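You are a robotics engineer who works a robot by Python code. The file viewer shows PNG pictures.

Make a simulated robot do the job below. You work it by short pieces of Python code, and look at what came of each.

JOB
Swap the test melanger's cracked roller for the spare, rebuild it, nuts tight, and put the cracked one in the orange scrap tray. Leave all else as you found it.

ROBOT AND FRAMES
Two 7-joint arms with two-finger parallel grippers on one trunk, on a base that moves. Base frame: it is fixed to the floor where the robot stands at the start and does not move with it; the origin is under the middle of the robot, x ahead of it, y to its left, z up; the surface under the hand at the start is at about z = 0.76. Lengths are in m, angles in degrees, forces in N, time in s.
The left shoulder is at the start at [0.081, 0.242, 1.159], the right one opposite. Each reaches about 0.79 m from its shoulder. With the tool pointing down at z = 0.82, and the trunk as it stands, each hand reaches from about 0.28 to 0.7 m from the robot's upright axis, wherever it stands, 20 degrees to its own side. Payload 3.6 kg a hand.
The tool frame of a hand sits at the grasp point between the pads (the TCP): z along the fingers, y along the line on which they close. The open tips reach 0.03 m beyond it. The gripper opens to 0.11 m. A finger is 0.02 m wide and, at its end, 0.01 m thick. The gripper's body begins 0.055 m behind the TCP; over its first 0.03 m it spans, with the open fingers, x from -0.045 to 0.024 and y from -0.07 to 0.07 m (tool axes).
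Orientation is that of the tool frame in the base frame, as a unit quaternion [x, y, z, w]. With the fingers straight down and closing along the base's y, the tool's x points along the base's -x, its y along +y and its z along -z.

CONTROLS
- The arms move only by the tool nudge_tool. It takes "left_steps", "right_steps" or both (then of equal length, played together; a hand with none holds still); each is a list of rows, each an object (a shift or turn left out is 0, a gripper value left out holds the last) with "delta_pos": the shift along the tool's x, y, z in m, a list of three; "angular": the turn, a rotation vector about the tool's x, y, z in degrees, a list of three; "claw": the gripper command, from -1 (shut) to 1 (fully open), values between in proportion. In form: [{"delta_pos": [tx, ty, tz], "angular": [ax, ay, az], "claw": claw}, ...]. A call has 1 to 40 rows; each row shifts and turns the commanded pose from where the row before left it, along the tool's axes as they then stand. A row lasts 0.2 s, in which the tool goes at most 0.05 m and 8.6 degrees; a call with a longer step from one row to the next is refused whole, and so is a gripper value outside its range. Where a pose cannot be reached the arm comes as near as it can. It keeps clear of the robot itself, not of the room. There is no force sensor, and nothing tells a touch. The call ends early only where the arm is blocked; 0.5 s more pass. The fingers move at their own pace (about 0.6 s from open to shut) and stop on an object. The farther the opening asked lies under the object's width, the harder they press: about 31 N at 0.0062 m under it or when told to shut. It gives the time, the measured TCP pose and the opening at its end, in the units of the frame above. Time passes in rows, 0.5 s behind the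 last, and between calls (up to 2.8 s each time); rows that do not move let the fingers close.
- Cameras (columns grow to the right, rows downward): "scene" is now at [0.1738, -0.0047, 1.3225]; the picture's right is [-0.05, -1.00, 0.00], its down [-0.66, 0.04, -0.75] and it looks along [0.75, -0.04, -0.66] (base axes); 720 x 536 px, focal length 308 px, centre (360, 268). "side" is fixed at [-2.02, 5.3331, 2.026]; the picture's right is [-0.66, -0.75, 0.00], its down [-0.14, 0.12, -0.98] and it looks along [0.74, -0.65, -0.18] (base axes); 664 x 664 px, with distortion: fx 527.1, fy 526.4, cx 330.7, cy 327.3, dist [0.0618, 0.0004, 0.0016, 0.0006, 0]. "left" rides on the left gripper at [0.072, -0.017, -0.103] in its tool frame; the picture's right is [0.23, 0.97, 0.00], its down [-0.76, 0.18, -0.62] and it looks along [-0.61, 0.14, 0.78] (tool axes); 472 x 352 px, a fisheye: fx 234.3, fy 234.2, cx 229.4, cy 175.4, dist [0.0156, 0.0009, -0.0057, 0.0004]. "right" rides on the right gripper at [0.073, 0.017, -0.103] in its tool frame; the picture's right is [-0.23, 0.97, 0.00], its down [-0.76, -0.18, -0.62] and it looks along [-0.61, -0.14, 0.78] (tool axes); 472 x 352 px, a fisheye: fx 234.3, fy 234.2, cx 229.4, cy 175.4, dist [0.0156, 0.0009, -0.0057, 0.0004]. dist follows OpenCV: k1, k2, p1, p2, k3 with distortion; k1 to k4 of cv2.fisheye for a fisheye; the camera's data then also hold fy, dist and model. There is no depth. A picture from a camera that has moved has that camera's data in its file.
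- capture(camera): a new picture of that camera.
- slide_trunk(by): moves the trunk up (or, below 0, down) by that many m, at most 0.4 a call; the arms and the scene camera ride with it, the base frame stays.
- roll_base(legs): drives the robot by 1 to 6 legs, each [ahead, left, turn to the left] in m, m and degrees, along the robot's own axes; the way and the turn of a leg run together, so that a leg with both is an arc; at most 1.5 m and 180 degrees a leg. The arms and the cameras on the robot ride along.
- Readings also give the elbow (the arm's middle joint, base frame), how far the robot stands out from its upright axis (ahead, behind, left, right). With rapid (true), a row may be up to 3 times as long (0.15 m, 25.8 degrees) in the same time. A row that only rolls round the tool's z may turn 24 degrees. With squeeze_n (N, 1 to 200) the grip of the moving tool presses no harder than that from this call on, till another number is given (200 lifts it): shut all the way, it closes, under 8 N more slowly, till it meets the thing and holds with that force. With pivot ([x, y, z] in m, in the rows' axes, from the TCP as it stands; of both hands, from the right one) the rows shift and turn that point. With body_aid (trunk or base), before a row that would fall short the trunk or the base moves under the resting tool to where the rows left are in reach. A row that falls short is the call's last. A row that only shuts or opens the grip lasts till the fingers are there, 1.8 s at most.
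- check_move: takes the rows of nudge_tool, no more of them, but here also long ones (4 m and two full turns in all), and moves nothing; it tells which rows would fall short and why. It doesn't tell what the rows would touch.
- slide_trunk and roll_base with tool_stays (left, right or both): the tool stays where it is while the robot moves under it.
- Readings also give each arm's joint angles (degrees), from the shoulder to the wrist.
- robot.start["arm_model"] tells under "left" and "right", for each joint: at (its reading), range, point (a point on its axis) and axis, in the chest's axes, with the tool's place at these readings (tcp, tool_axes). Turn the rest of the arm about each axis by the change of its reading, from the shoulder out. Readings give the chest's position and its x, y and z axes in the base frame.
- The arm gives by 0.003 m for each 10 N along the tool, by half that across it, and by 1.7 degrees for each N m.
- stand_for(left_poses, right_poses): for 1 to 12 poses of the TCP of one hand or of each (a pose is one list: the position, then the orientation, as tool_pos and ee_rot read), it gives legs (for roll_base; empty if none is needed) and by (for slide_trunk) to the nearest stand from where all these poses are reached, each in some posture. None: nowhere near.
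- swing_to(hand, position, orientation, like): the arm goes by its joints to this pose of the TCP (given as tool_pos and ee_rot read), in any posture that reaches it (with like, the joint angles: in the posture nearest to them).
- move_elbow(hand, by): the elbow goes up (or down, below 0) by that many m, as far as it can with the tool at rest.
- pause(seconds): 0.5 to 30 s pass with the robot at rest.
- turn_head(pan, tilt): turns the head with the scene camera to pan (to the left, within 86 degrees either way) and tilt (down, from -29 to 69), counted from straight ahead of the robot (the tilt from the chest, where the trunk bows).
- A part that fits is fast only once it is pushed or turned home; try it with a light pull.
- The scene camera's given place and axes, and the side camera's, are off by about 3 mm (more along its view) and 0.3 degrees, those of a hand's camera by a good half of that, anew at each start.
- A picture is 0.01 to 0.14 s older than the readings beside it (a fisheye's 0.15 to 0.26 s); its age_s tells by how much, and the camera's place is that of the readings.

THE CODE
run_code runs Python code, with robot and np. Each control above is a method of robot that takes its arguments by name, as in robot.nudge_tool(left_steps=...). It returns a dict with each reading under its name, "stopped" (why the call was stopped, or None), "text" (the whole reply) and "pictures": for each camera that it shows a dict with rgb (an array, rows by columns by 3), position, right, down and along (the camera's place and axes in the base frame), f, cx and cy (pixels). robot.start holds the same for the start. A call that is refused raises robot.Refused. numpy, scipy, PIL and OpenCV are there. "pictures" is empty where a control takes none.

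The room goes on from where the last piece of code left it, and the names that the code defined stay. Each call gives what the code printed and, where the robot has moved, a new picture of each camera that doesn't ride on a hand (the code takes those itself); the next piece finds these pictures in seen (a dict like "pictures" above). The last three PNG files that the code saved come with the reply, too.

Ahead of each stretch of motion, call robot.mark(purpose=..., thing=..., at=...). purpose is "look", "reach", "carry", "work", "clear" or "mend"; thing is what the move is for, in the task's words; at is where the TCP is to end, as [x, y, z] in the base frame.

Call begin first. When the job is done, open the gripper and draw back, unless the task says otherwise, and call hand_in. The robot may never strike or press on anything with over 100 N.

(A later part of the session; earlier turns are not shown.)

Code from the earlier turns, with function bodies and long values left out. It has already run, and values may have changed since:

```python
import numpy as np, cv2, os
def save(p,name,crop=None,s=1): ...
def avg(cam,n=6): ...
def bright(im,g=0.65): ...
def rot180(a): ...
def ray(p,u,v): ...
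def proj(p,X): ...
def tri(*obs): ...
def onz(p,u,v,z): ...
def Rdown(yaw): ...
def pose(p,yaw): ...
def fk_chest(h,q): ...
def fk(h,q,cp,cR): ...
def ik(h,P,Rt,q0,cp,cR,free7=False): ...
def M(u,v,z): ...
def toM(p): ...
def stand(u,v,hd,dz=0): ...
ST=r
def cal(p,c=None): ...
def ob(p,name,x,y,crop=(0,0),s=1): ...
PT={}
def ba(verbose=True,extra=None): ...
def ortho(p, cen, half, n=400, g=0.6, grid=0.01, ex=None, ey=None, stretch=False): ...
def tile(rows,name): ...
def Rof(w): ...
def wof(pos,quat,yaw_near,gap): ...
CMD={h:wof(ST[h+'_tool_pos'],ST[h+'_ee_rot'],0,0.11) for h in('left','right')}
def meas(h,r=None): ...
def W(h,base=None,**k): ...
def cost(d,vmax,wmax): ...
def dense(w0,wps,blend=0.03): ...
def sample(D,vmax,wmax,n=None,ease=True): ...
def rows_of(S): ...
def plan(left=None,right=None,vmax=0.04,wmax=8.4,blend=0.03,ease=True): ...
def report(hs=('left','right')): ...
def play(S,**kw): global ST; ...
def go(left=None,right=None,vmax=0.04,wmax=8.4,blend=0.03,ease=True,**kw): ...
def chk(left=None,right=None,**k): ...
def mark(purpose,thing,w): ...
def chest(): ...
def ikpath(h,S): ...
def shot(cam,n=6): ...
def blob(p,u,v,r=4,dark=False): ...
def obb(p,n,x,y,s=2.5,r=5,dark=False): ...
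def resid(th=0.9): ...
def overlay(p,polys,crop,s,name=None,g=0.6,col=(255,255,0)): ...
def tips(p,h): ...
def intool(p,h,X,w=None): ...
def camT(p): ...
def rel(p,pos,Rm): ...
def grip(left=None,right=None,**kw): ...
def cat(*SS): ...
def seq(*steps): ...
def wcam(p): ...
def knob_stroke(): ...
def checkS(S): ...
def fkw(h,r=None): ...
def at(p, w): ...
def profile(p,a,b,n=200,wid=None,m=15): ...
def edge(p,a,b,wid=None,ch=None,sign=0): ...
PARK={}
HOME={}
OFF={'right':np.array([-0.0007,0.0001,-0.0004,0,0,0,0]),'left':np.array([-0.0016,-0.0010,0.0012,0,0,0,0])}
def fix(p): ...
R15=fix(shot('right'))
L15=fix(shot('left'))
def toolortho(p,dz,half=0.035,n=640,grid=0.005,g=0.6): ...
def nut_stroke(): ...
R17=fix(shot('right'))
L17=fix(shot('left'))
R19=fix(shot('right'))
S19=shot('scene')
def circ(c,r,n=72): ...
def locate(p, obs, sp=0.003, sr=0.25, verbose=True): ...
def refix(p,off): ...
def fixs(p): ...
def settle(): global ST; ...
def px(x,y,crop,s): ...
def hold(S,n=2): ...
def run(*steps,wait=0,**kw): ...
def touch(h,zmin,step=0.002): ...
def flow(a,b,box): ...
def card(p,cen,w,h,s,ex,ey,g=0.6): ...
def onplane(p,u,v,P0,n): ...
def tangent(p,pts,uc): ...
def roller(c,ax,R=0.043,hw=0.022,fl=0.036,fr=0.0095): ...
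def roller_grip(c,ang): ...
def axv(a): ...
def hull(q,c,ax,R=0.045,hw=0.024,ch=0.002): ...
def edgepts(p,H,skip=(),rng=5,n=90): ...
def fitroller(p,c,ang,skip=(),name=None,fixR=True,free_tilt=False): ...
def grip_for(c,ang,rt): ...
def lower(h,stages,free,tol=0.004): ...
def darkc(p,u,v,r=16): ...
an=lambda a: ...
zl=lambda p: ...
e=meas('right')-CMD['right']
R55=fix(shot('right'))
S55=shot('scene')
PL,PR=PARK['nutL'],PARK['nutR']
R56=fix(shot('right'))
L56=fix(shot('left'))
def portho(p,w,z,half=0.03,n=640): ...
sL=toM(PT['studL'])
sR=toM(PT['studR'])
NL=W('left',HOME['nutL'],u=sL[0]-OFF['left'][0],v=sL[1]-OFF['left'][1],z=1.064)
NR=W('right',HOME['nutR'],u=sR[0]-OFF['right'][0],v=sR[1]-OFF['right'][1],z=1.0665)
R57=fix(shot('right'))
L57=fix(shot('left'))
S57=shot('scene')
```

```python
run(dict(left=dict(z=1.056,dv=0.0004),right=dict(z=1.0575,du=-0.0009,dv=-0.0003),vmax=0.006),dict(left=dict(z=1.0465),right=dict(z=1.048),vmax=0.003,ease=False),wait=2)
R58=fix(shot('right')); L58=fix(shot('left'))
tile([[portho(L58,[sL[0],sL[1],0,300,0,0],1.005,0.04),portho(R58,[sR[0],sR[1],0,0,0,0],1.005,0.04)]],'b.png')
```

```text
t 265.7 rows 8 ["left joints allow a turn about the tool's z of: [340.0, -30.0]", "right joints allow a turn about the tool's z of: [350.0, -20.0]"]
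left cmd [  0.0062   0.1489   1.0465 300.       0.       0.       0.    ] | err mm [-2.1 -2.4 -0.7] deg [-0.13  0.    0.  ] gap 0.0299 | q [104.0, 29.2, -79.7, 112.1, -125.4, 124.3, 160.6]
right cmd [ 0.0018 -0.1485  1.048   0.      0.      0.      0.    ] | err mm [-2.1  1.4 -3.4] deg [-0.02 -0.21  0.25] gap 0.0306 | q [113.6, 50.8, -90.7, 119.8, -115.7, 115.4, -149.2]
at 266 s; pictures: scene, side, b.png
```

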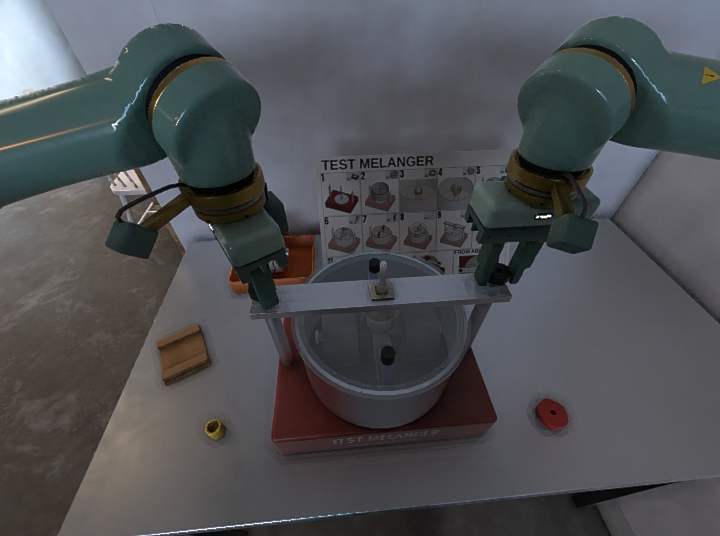

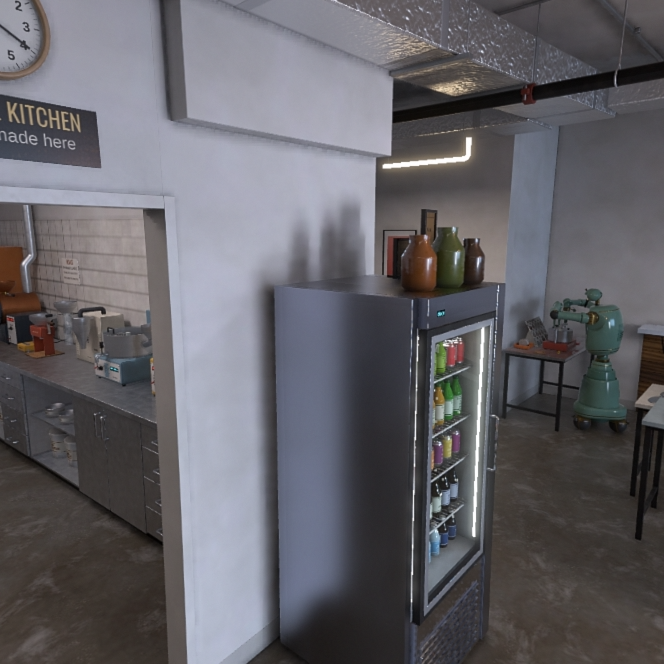

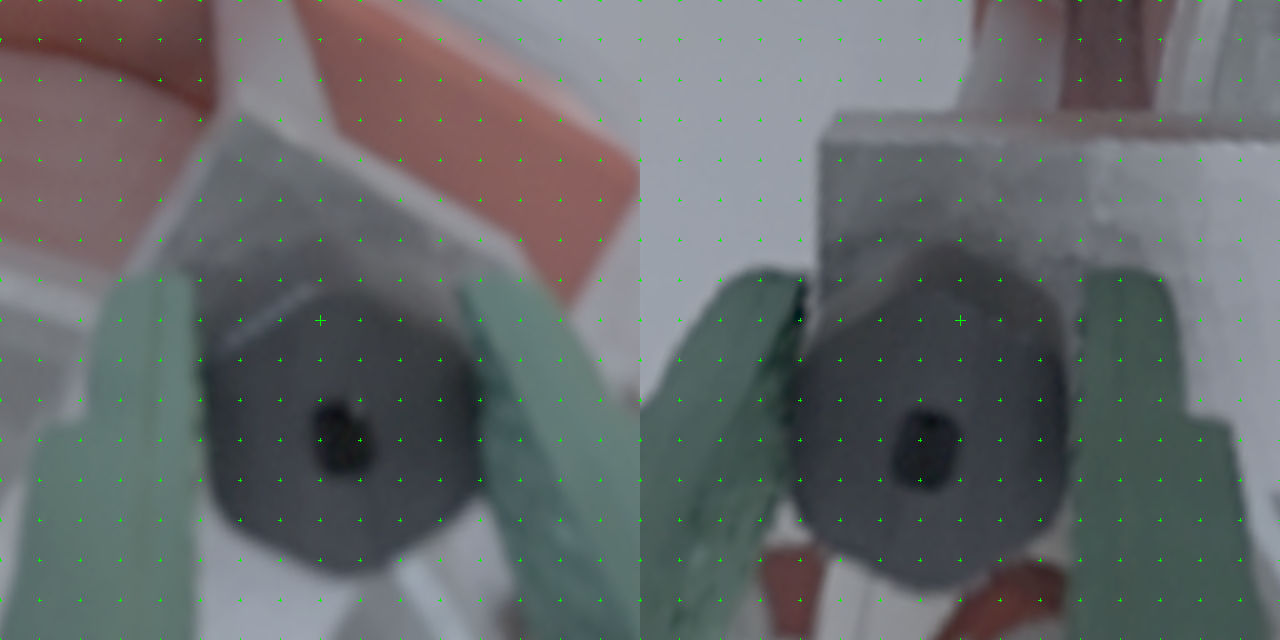

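```python
mark('work','black bridge nuts: screw on and tighten',W('right',z=1.038))
run(dict(left=dict(z=1.0385),right=dict(z=1.040),vmax=0.003))
play(hold(seq(dict(left=dict(dyaw=-300,dz=-0.001),right=dict(dyaw=-300,dz=-0.001),wmax=18)),2))
R59=fix(shot('right')); L59=fix(shot('left'))
tile([[toolortho(L59,0.016,0.035,600,g=0.5),toolortho(R59,0.014,0.035,600,g=0.5)]],'a.png')
```

```text
t 266.5 rows 3 ["left joints allow a turn about the tool's z of: [340.0, -30.0]", "right joints allow a turn about the tool's z of: [350.0, -20.0]"]
left cmd [  0.0062   0.1489   1.0385 300.       0.       0.       0.    ] | err mm [-2.7 -2.4  2.2] deg [-0.13 -0.07 -0.09] gap 0.0299 | q [103.3, 29.2, -79.9, 112.1, -125.8, 123.7, 160.7]
right cmd [ 0.0018 -0.1485  1.04    0.      0.      0.      0.    ] | err mm [-2.2  1.7 -0.3] deg [0.09 0.02 0.23] gap 0.0306 | q [112.9, 50.9, -90.9, 120.0, -116.2, 114.6, -148.8]
t 270.8 rows 21 ["left joints allow a turn about the tool's z of: [40.0, -330.0]", "right joints allow a turn about the tool's z of: [50.0, -330.0]"]
left cmd [0.0062 0.1489 1.0375 0.     0.     0.     0.    ] | err mm [-2.5 -0.4  2. ] deg [-0.14  0.26  0.32] gap 0.0299 | q [124.0, 28.3, -104.8, 112.2, -100.2, 95.7, -129.6]
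right cmd [   0.0018   -0.1485    1.039  -300.        0.        0.        0.    ] | err mm [-1.4 -0.8 -0.4] deg [ 0.28  0.25 -0.26] gap 0.0305 | q [90.6, 47.8, -65.3, 120.1, -140.1, 139.4, 137.6]
at 271 s; pictures: scene, side, a.png
```

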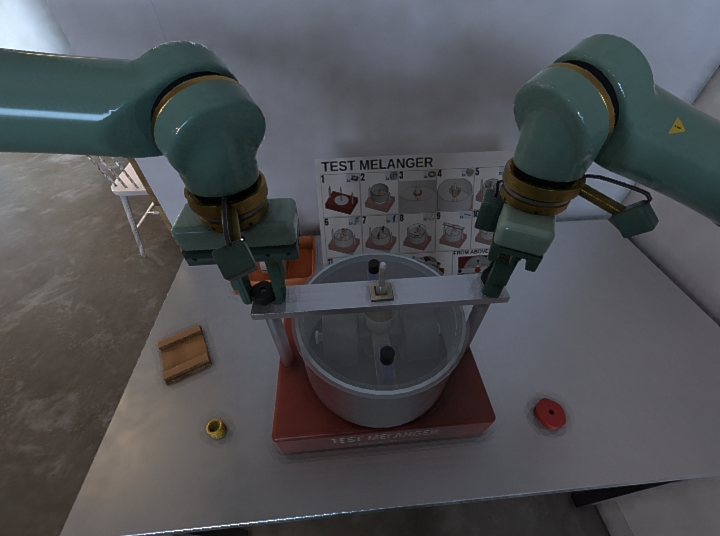

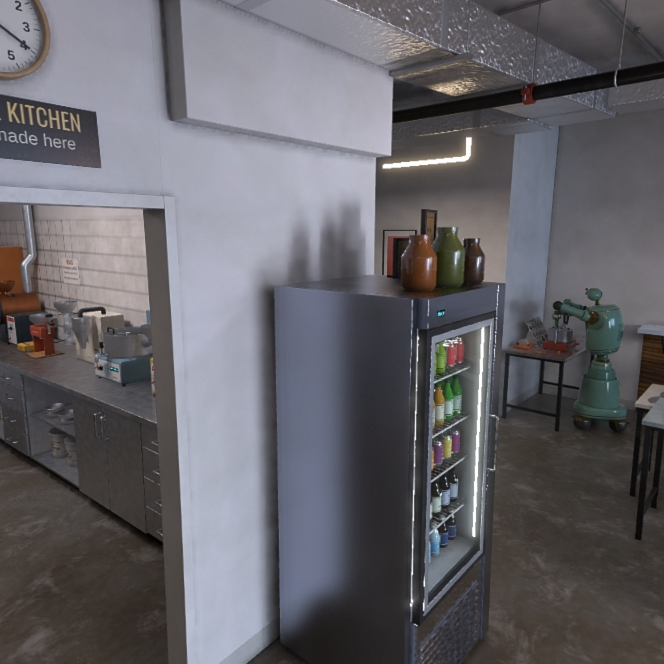

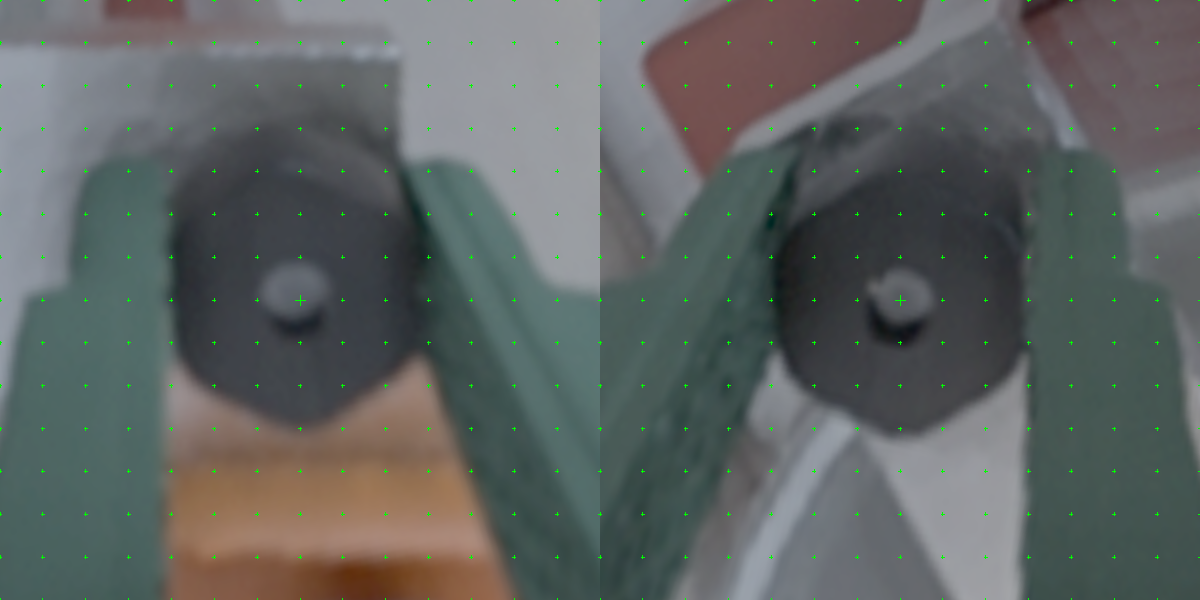

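```python
print(CMD)
report()
print({k:v for k,v in ST.items() if k not in('pictures','text')})
```

```text
{'left': array([0.0062, 0.1489, 1.0375, 0.    , 0.    , 0.    , 0.    ]), 'right': array([   0.0018,   -0.1485,    1.039 , -300.    ,    0.    ,    0.    ,    0.    ])}
left cmd [0.0062 0.1489 1.0375 0.     0.     0.     0.    ] | err mm [-2.5 -0.4  2. ] deg [-0.14  0.26  0.32] gap 0.0299 | q [124.0, 28.3, -104.8, 112.2, -100.2, 95.7, -129.6]
right cmd [   0.0018   -0.1485    1.039  -300.        0.        0.        0.    ] | err mm [-1.4 -0.8 -0.4] deg [ 0.28  0.25 -0.26] gap 0.0305 | q [90.6, 47.8, -65.3, 120.1, -140.1, 139.4, 137.6]
{'stopped': None, 'clock': 270.8, 'left_tool_pos': [0.5179, -0.0048, 1.0395], 'left_ee_rot': [-0.079, 0.997, 0.003, 0.002], 'left_finger_gap': 0.0299, 'left_joint angles': [124.0, 28.3, -104.8, 112.2, -100.2, 95.7, -129.6], 'left_elbow': [0.3945, 0.2527, 1.2727], 'right_tool_pos': [0.5623, -0.2993, 1.0386], 'right_ee_rot': [-0.57, 0.822, -0.003, 0.001], 'right_finger_gap': 0.0305, 'right_joint angles': [90.6, 47.8, -65.3, 120.1, -140.1, 139.4, 137.6], 'right_elbow': [0.4885, -0.5638, 1.1376], "left joints allow a turn about the tool's z of": [40.0, -330.0], "right joints allow a turn about the tool's z of": [50.0, -330.0], 'trunk travel left (down, up)': [-0.275, 0.488], 'robot x, y, heading': [0.1109, -0.1634, 9.2], 'stands out': [0.485, 0.308, 0.43, 0.527], 'chest position': [0.1716, -0.1538, 1.1633], 'chest axes': [[0.9731, 0.1564, -0.1694], [-0.1586, 0.9873, 0.0004], [0.1673, 0.0265, 0.9855]], 'head pan, tilt': [-5.1, 46.0]}
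at 271 s; pictures: none, as the robot has not moved
```

```python
def regrip_steps(zl=1.0405,zr=1.043,yl=300,yr=0):
    return [('grip',{'left':0.046,'right':0.046}),
            dict(left=dict(yaw=yl,z=zl),right=dict(yaw=yr,z=zr),wmax=23),
            ('grip',{'left':0,'right':0})]
mark('work','two black nuts',W('left',z=1.0395))
run(dict(left=dict(z=1.0402),right=dict(z=1.042),ease=False),*regrip_steps(),
    dict(left=dict(yaw=0,z=1.0392),right=dict(yaw=-300,z=1.0417),wmax=20),wait=1)
NL2=shot('left'); NR2=shot('right')
tile([[NL2['rgb'],NR2['rgb']],[L15['rgb'],R15['rgb']]],'nuts2.png')
```

```text
t 279.0 rows 36 ["left joints allow a turn about the tool's z of: [40.0, -330.0]", "right joints allow a turn about the tool's z of: [50.0, -330.0]"]
left cmd [0.0062 0.1489 1.0392 0.     0.     0.     0.    ] | err mm [-4.9 -1.3 -2.5] deg [-0.25 -0.12 -0.1 ] gap 0.0308 | q [123.7, 28.4, -104.9, 112.3, -100.1, 95.3, -129.5]
right cmd [   0.0018   -0.1485    1.0417 -300.        0.        0.        0.    ] | err mm [-1.   0.4 -4.1] deg [-0.3  -0.05 -0.15] gap 0.0298 | q [90.9, 48.0, -65.8, 120.0, -139.4, 138.8, 138.5]
at 279 s; pictures: scene, side, nuts2.png
```

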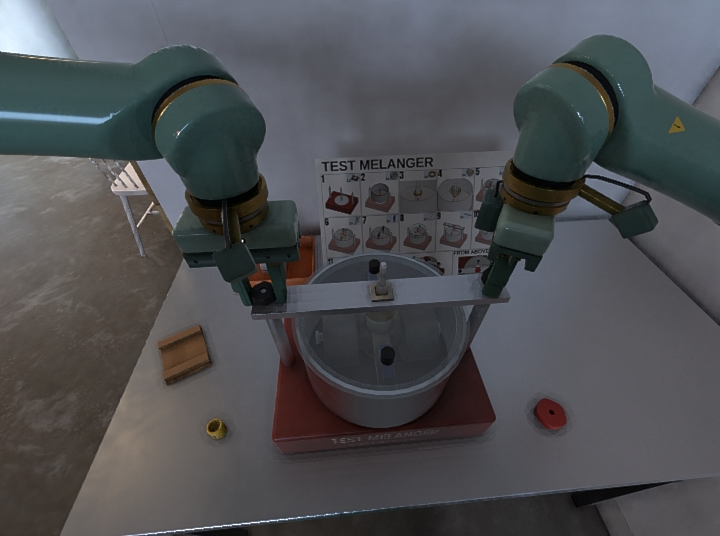

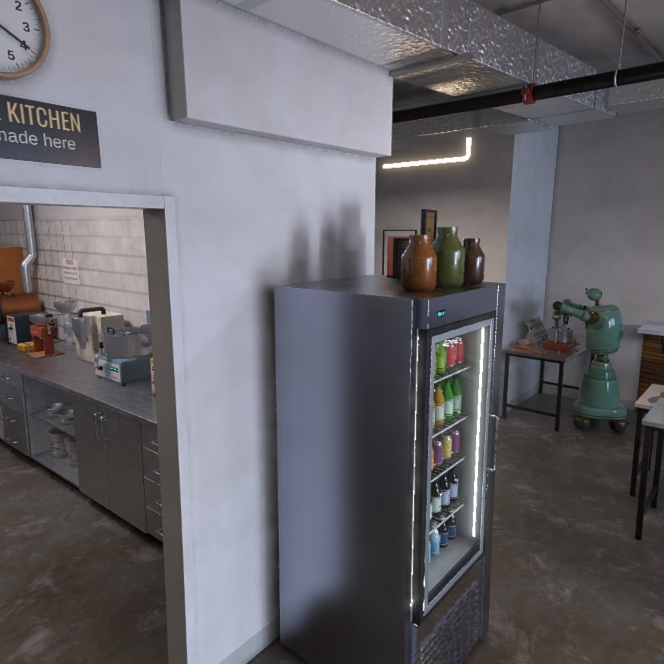

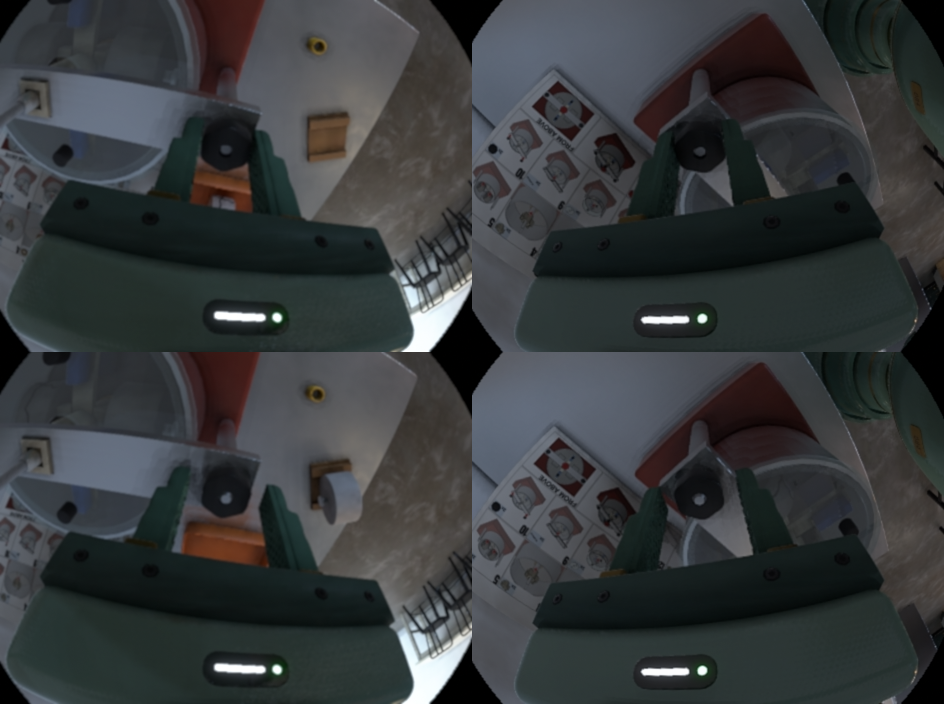

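```python
def zc(p,c=(227,145),r=40,s=6,g=0.55):
    a=p['rgb'][c[1]-r:c[1]+r,c[0]-r:c[0]+r].astype(float)/255
    return cv2.resize((a**g*255).astype(np.uint8),None,fx=s,fy=s,interpolation=cv2.INTER_CUBIC)
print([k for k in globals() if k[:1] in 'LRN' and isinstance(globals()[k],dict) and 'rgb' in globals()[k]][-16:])
tile([[zc(NL2),zc(NR2)],[zc(L15),zc(R15)]],'nz.png')
```

```text
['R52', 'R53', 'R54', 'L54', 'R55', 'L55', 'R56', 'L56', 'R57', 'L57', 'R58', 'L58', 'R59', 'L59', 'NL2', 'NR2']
at 279 s; pictures: nz.png
```

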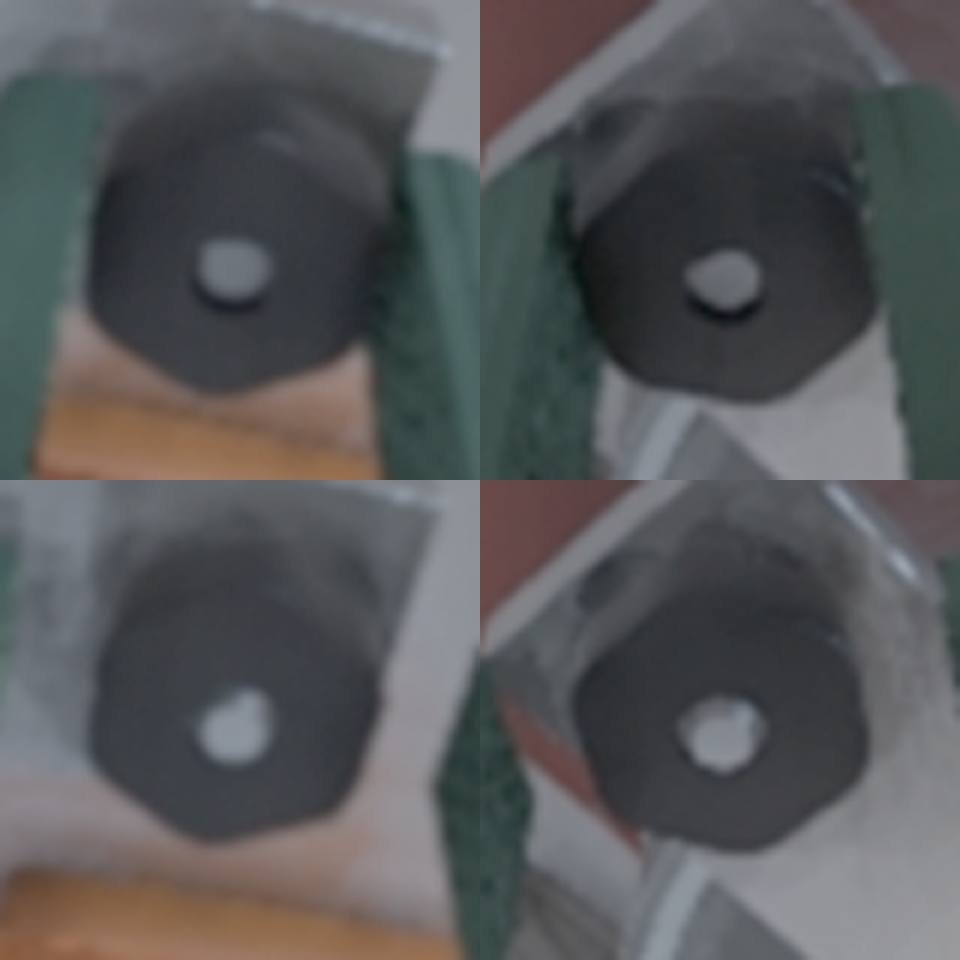

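```python
mark('work','two black nuts',W('left',z=1.0392))
run(*regrip_steps(1.0402,1.0427),
    dict(left=dict(yaw=0,z=1.0392),right=dict(yaw=-300,z=1.0417),wmax=20),wait=1)
NL3=shot('left'); NR3=shot('right')
tile([[zc(L59,s=4),zc(NL2,s=4),zc(NL3,s=4),zc(L15,s=4)],[zc(R59,s=4),zc(NR2,s=4),zc(NR3,s=4),zc(R15,s=4)]],'nz.png')
```

```text
t 287.0 rows 35 ["left joints allow a turn about the tool's z of: [40.0, -330.0]", "right joints allow a turn about the tool's z of: [50.0, -330.0]"]
left cmd [0.0062 0.1489 1.0392 0.     0.     0.     0.    ] | err mm [-4.8 -1.3 -2.8] deg [-0.25  0.    0.  ] gap 0.0303 | q [123.8, 28.4, -105.0, 112.4, -100.2, 95.1, -129.2]
right cmd [   0.0018   -0.1485    1.0417 -300.        0.        0.        0.    ] | err mm [-1.2  0.  -4.5] deg [-0.23 -0.11 -0.31] gap 0.0306 | q [91.2, 48.0, -66.2, 120.0, -139.1, 138.4, 138.6]
at 287 s; pictures: scene, side, nz.png
```

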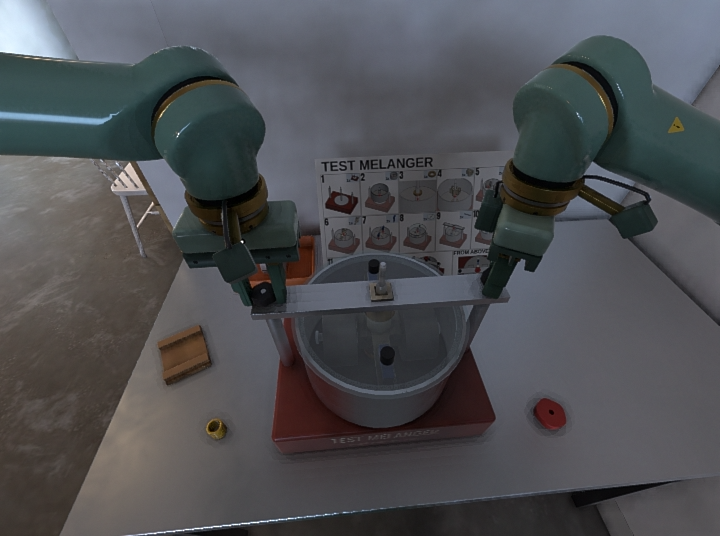

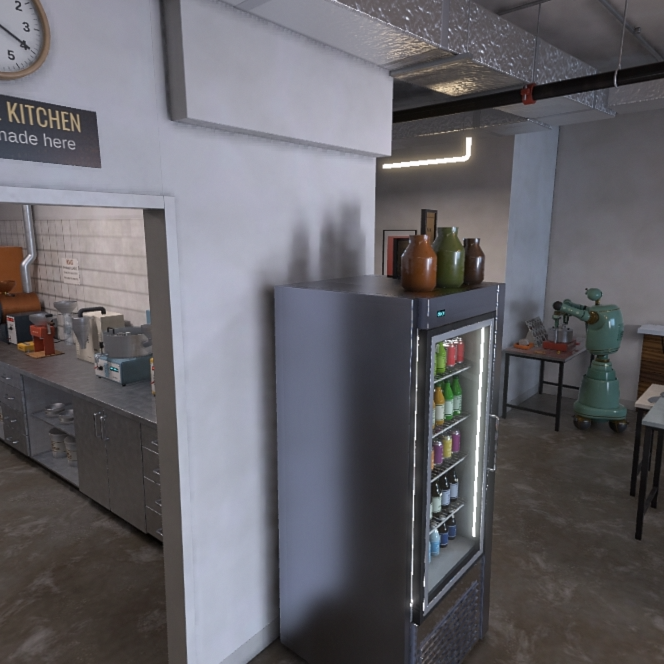

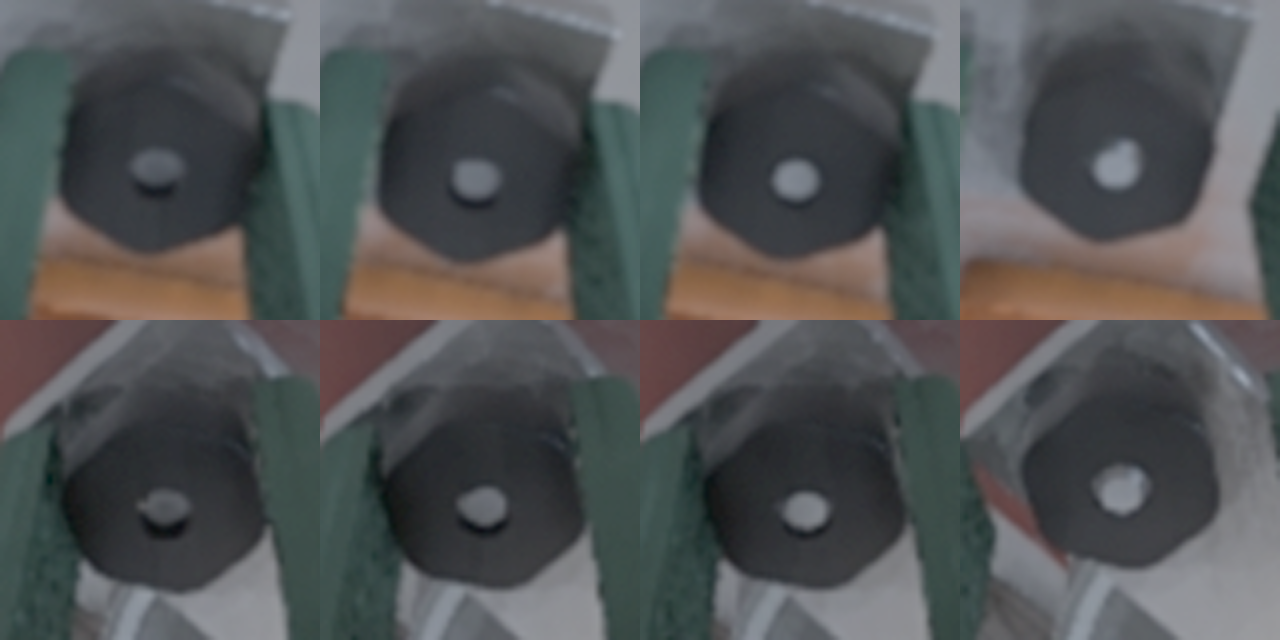

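```python
mark('work','two black nuts',W('left',z=1.0392))
run(*regrip_steps(1.0402,1.0427),
    dict(left=dict(yaw=0,z=1.0392),right=dict(yaw=-300,z=1.0417),wmax=20),wait=1)
NL4=shot('left'); NR4=shot('right')
tile([[zc(NL2,s=4),zc(NL3,s=4),zc(NL4,s=4),zc(L15,s=4)],[zc(NR2,s=4),zc(NR3,s=4),zc(NR4,s=4),zc(R15,s=4)]],'nz.png')
```

```text
t 295.0 rows 35 ["left joints allow a turn about the tool's z of: [40.0, -330.0]", "right joints allow a turn about the tool's z of: [50.0, -330.0]"]
left cmd [0.0062 0.1489 1.0392 0.     0.     0.     0.    ] | err mm [-4.9 -1.3 -3. ] deg [-0.25  0.1  -0.12] gap 0.0298 | q [124.0, 28.3, -105.7, 112.5, -99.7, 94.2, -129.1]
right cmd [   0.0018   -0.1485    1.0417 -300.        0.        0.        0.    ] | err mm [-0.6  0.2 -5.8] deg [-0.23 -0.11 -0.31] gap 0.0305 | q [91.3, 48.1, -66.8, 119.9, -138.5, 137.5, 139.2]
at 295 s; pictures: scene, side, nz.png
```

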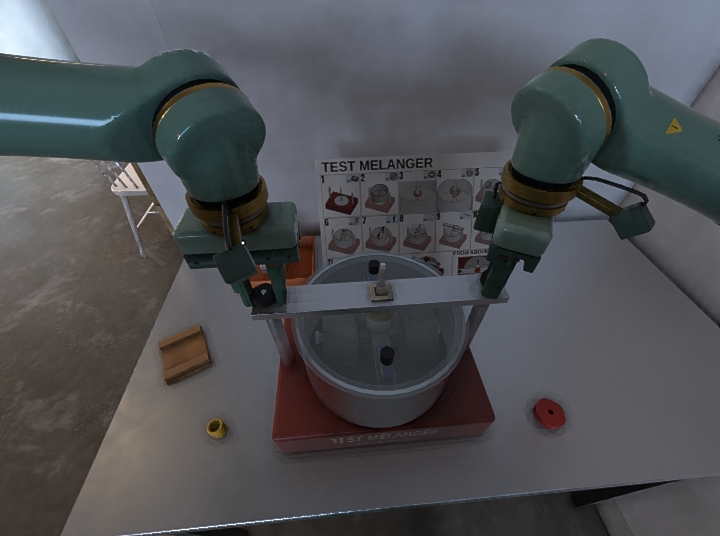

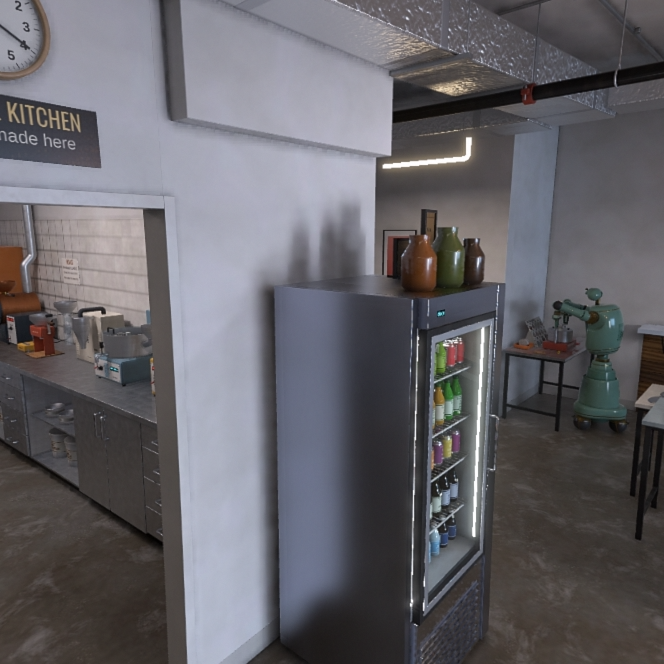

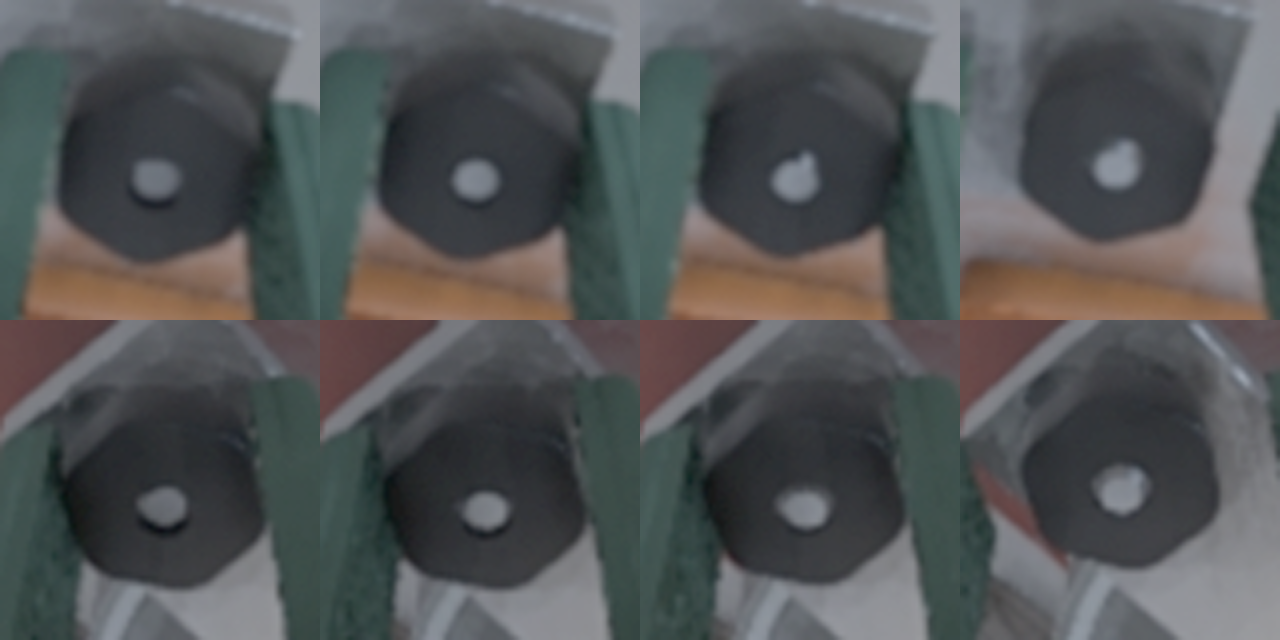

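```python
print(ST['chest position'])
mark('work','two black nuts',W('left',z=1.041))
run(*regrip_steps(1.0418,1.0455),
    dict(left=dict(yaw=170,z=1.0414),right=dict(yaw=-130,z=1.0451),wmax=16),wait=1)
def loaded(h):
    m=meas(h); return (m[3]-CMD[h][3])>0.9 or m[6]>0.0318
print(loaded('left'),loaded('right'))
if not(loaded('left') or loaded('right')):
    run(dict(left=dict(yaw=110,dz=-0.0002),right=dict(yaw=-190,dz=-0.0002),wmax=16),wait=1)
    print(loaded('left'),loaded('right'))
NL5=shot('left'); NR5=shot('right')
tile([[NL5['rgb'],NR5['rgb']],[cv2.resize(zc(NL5),(472,472)),cv2.resize(zc(NR5),(472,472))]],'nz.png')
```

```text
[0.1717, -0.1521, 1.1648]
t 301.6 rows 28 ["left joints allow a turn about the tool's z of: [210.0, -160.0]", "right joints allow a turn about the tool's z of: [220.0, -160.0]"]
left cmd [  0.0062   0.1489   1.0414 170.       0.       0.       0.    ] | err mm [-2.2 -1.3 -3.3] deg [-0.23 -0.21  0.15] gap 0.031 | q [115.2, 29.5, -95.3, 111.9, -109.8, 105.8, 37.9]
right cmd [   0.0018   -0.1485    1.0451 -130.        0.        0.        0.    ] | err mm [-0.1  1.3 -4.1] deg [-0.12 -0.07 -0.15] gap 0.0301 | q [110.5, 50.6, -89.2, 119.6, -118.1, 116.1, -19.2]
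False False
t 303.2 rows 7 ["left joints allow a turn about the tool's z of: [150.0, -220.0]", "right joints allow a turn about the tool's z of: [160.0, -220.0]"]
left cmd [  0.0062   0.1489   1.0412 110.       0.       0.       0.    ] | err mm [-2.4 -1.6 -3.3] deg [-0.22 -0.1   0.23] gap 0.031 | q [119.1, 29.1, -99.6, 112.2, -105.5, 101.1, -20.7]
right cmd [   0.0018   -0.1485    1.0449 -190.        0.        0.        0.    ] | err mm [-0.1  0.8 -4.1] deg [-0.12  0.25  0.07] gap 0.03 | q [104.3, 50.5, -81.8, 119.9, -123.8, 122.1, 38.2]
False False
at 303 s; pictures: scene, side, nz.png
```

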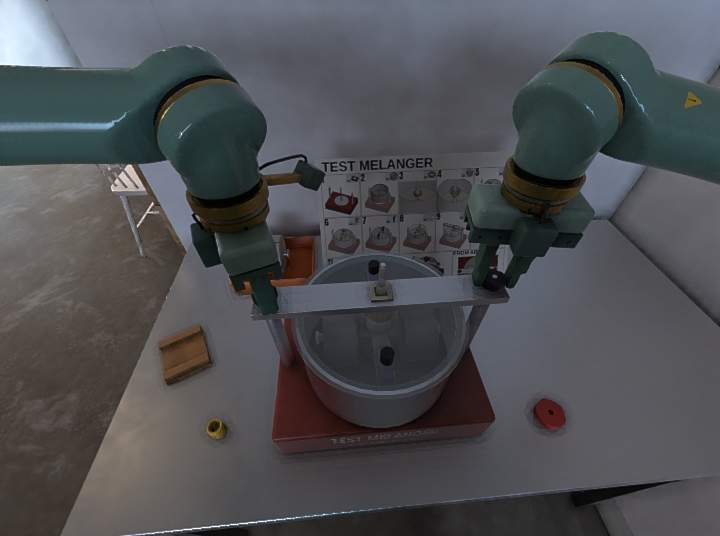

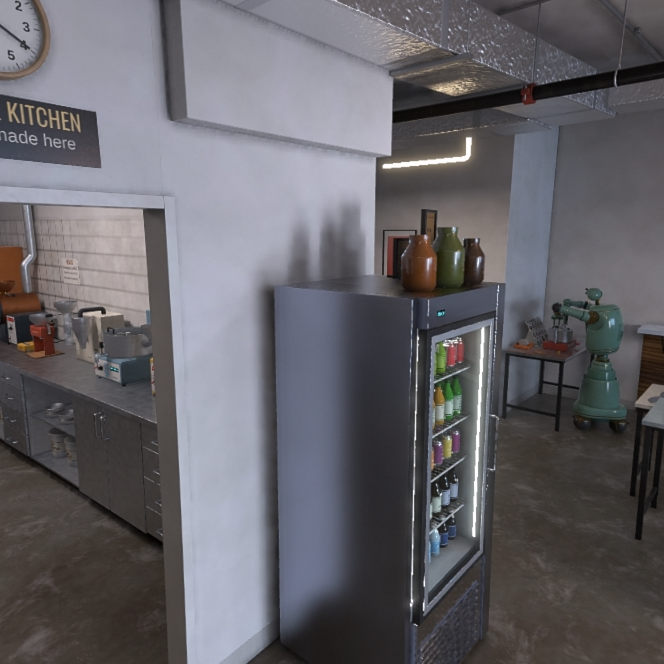

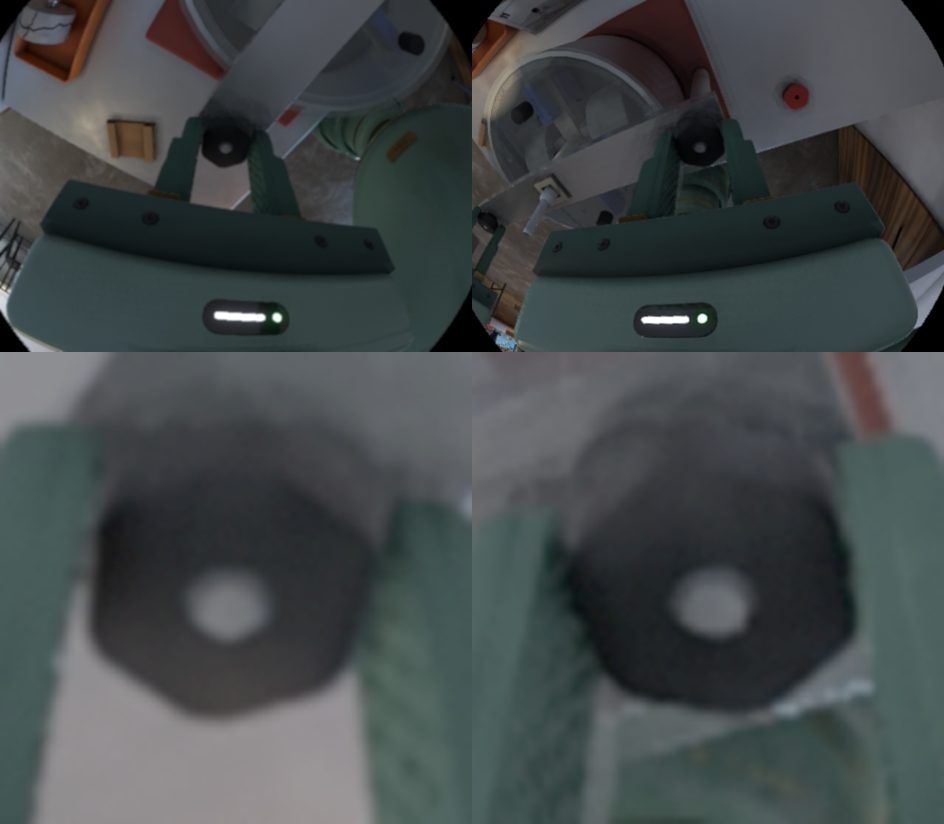

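```python
mark('work','two black nuts',W('left',z=1.041))
run(dict(left=dict(yaw=50,dz=-0.0002),right=dict(yaw=-250,dz=-0.0002),wmax=9),wait=1)
print(loaded('left'),loaded('right'))
NL6=shot('left'); NR6=shot('right')
tile([[NL6['rgb'],NR6['rgb']],[cv2.resize(zc(NL6),(472,472)),cv2.resize(zc(NR6),(472,472))]],'nz.png')
```

```text
t 305.3 rows 10 ["left joints allow a turn about the tool's z of: [90.0, -280.0]", "right joints allow a turn about the tool's z of: [100.0, -280.0]"]
left cmd [ 0.0062  0.1489  1.041  50.      0.      0.      0.    ] | err mm [-3.5 -0.7 -2.7] deg [ 0.03 -0.25  0.03] gap 0.031 | q [121.8, 28.8, -102.9, 112.3, -102.1, 97.3, -79.5]
right cmd [   0.0018   -0.1485    1.0447 -250.        0.        0.        0.    ] | err mm [-0.6 -0.7 -3.4] deg [0.29 0.16 0.02] gap 0.03 | q [97.4, 49.6, -73.5, 119.9, -130.8, 129.8, 93.7]
False False
at 305 s; pictures: scene, side, nz.png
```

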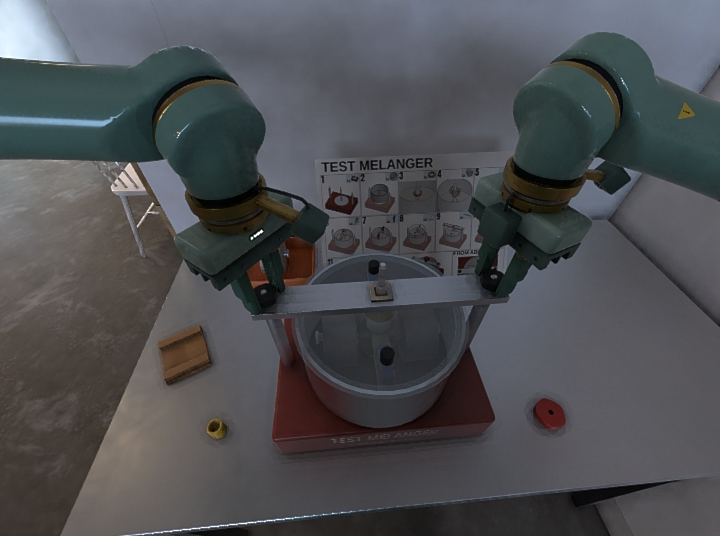

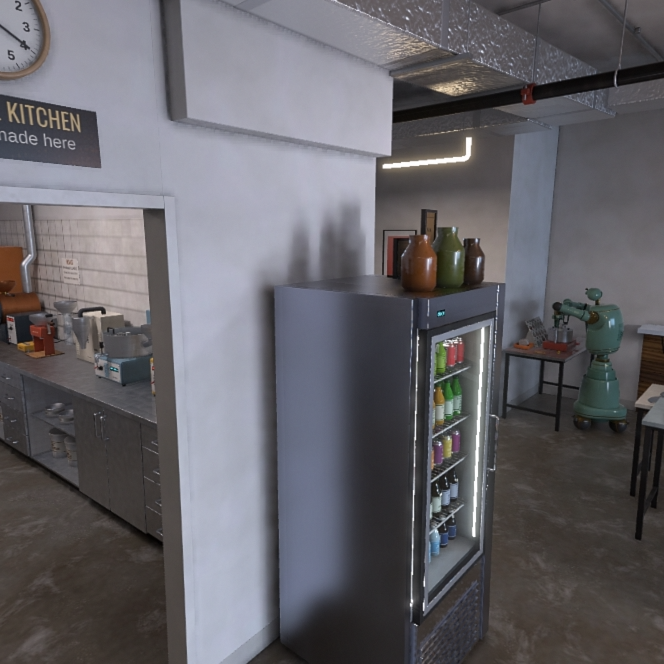

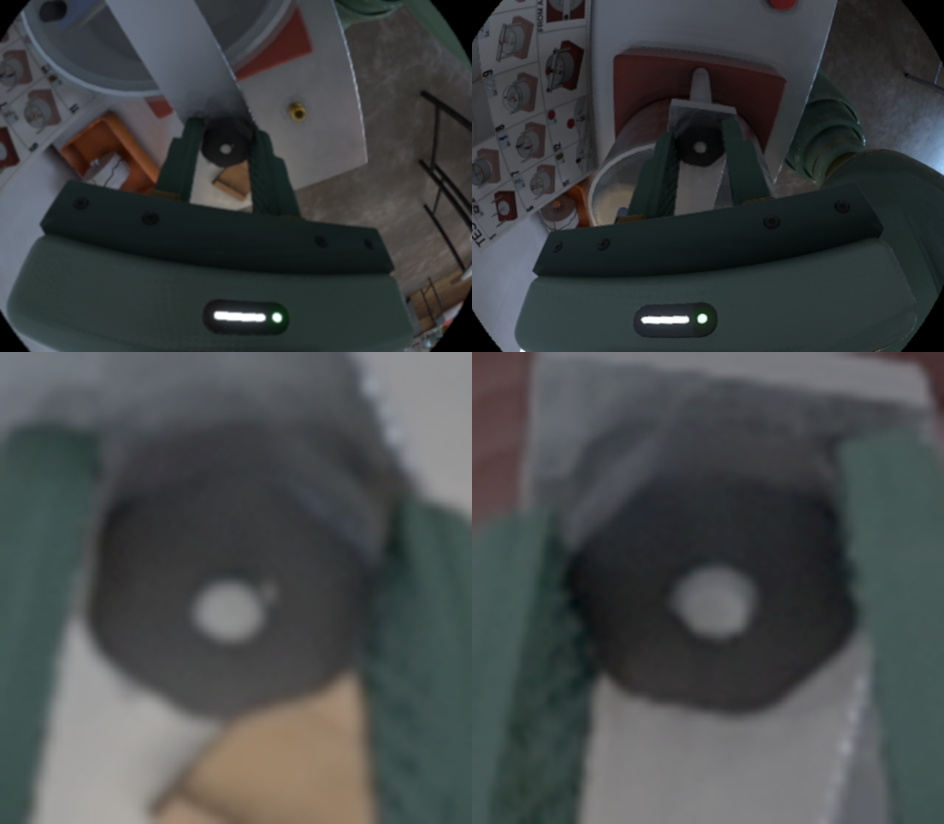

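```python
mark('work','two black nuts',W('left',z=1.041))
for d in (30,30,22):
    hs=[h for h in('left','right') if not loaded(h)]
    if len(hs)<2: break
    run(dict({h:dict(dyaw=-d,dz=-0.0001) for h in hs},wmax=10,ease=False))
    print(loaded('left'),loaded('right'))
NL7=shot('left'); NR7=shot('right')
tile([[NL7['rgb'],NR7['rgb']],[cv2.resize(zc(NL7),(472,472)),cv2.resize(zc(NR7),(472,472))]],'nz.png')
```

```text
t 306.9 rows 3 ["left joints allow a turn about the tool's z of: [60.0, -310.0]", "right joints allow a turn about the tool's z of: [70.0, -310.0]"]
left cmd [ 0.0062  0.1489  1.0409 20.      0.      0.      0.    ] | err mm [-1.7 -0.7 -2.7] deg [ 0.12  0.14 -0.22] gap 0.0295 | q [123.8, 28.8, -104.0, 112.5, -100.6, 96.3, -109.3]
right cmd [   0.0018   -0.1485    1.0446 -280.        0.        0.        0.    ] | err mm [-0.8 -0.2 -3.3] deg [0.8  0.09 0.07] gap 0.0296 | q [96.4, 49.1, -71.0, 120.2, -133.0, 133.2, 121.5]
False False
t 307.9 rows 3 ["left joints allow a turn about the tool's z of: [30.0, -340.0]", "right joints allow a turn about the tool's z of: [40.0, -340.0]"]
left cmd [  0.0062   0.1489   1.0408 -10.       0.       0.       0.    ] | err mm [-1.5 -1.  -2.5] deg [ 0.8  -0.26 -0.19] gap 0.0305 | q [124.8, 28.4, -105.1, 112.3, -99.2, 95.1, -138.6]
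right cmd [   0.0018   -0.1485    1.0445 -310.        0.        0.        0.    ] | err mm [-1.  -0.6 -2.9] deg [0.39 0.07 0.15] gap 0.031 | q [92.7, 48.2, -66.4, 120.2, -137.9, 138.3, 148.4]
False False
t 309.1 rows 3 ["left joints allow a turn about the tool's z of: [10.0, -360.0]", "right joints allow a turn about the tool's z of: [20.0, -360.0]"]
left cmd [  0.0062   0.1489   1.0407 -32.       0.       0.       0.    ] | err mm [-1.8 -1.1 -2. ] deg [ 0.07 -0.01 -0.36] gap 0.0298 | q [125.5, 28.4, -105.9, 112.4, -98.4, 94.2, -161.2]
right cmd [   0.0018   -0.1485    1.0444 -332.        0.        0.        0.    ] | err mm [-1.7 -0.4 -3. ] deg [0.87 0.   0.  ] gap 0.0304 | q [90.1, 47.2, -63.3, 120.2, -142.1, 142.7, 167.1]
False False
at 309 s; pictures: scene, side, nz.png
```

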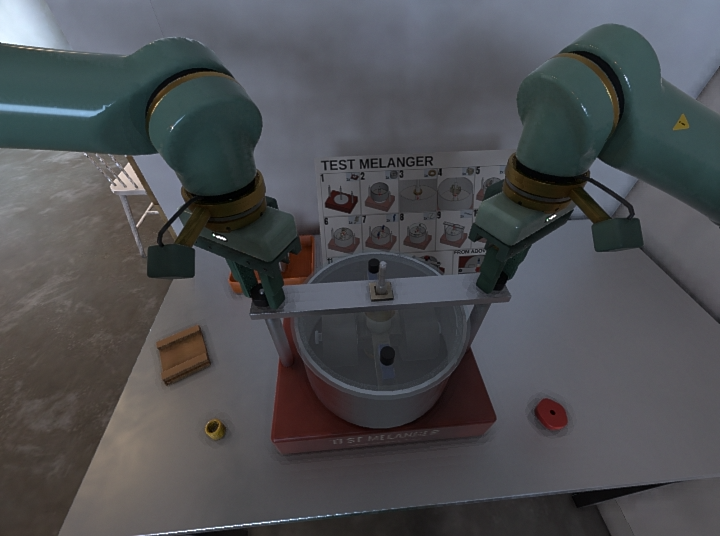

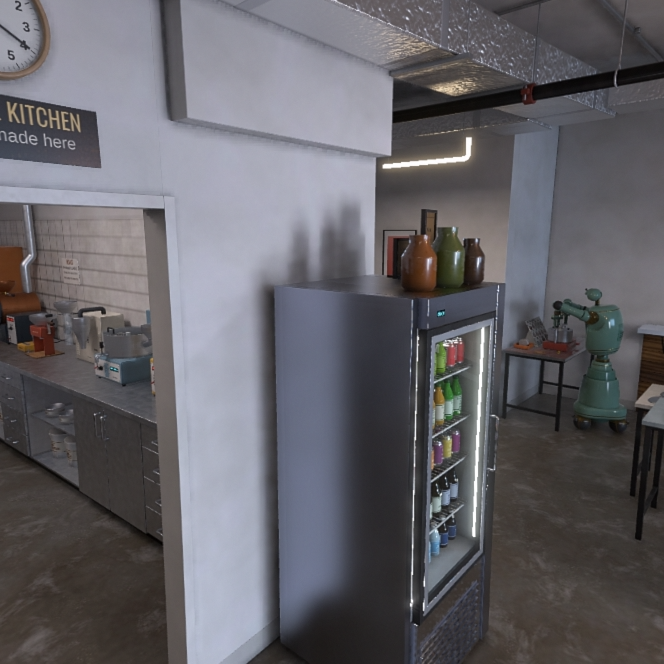

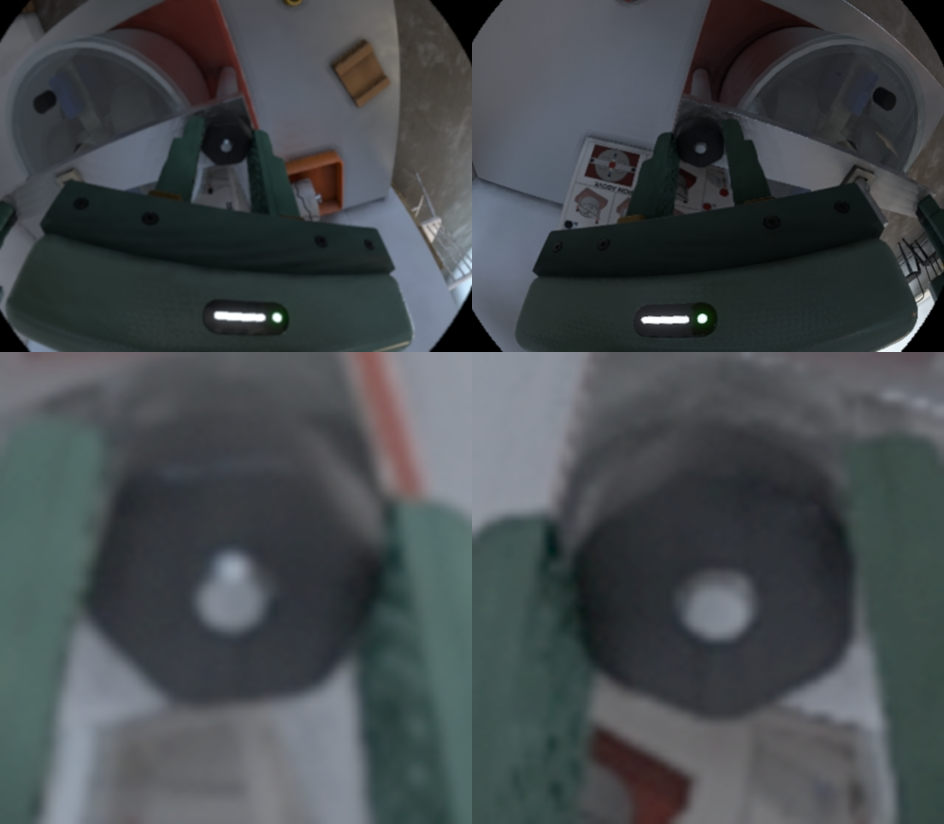

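```python
def nutview(p,zt=1.0195,half=0.024,n=320):
    h=p['cam']; s=sL if h=='left' else sR
    q=dict(p)
    if not q.get('fixed'):
        q=fix(q)
    return ortho(q,M(s[0],s[1],zt),half,n,g=0.5,grid=0.01)
print(sL,sR)
tile([[nutview(p) for p in (NL4,NL5,NL6,NL7)],[nutview(p) for p in (NR4,NR5,NR6,NR7)]],'nz.png')
```

```text
[0.0036 0.1472 1.0214] [ 0.0008 -0.148   1.022 ]
at 309 s; pictures: nz.png
```

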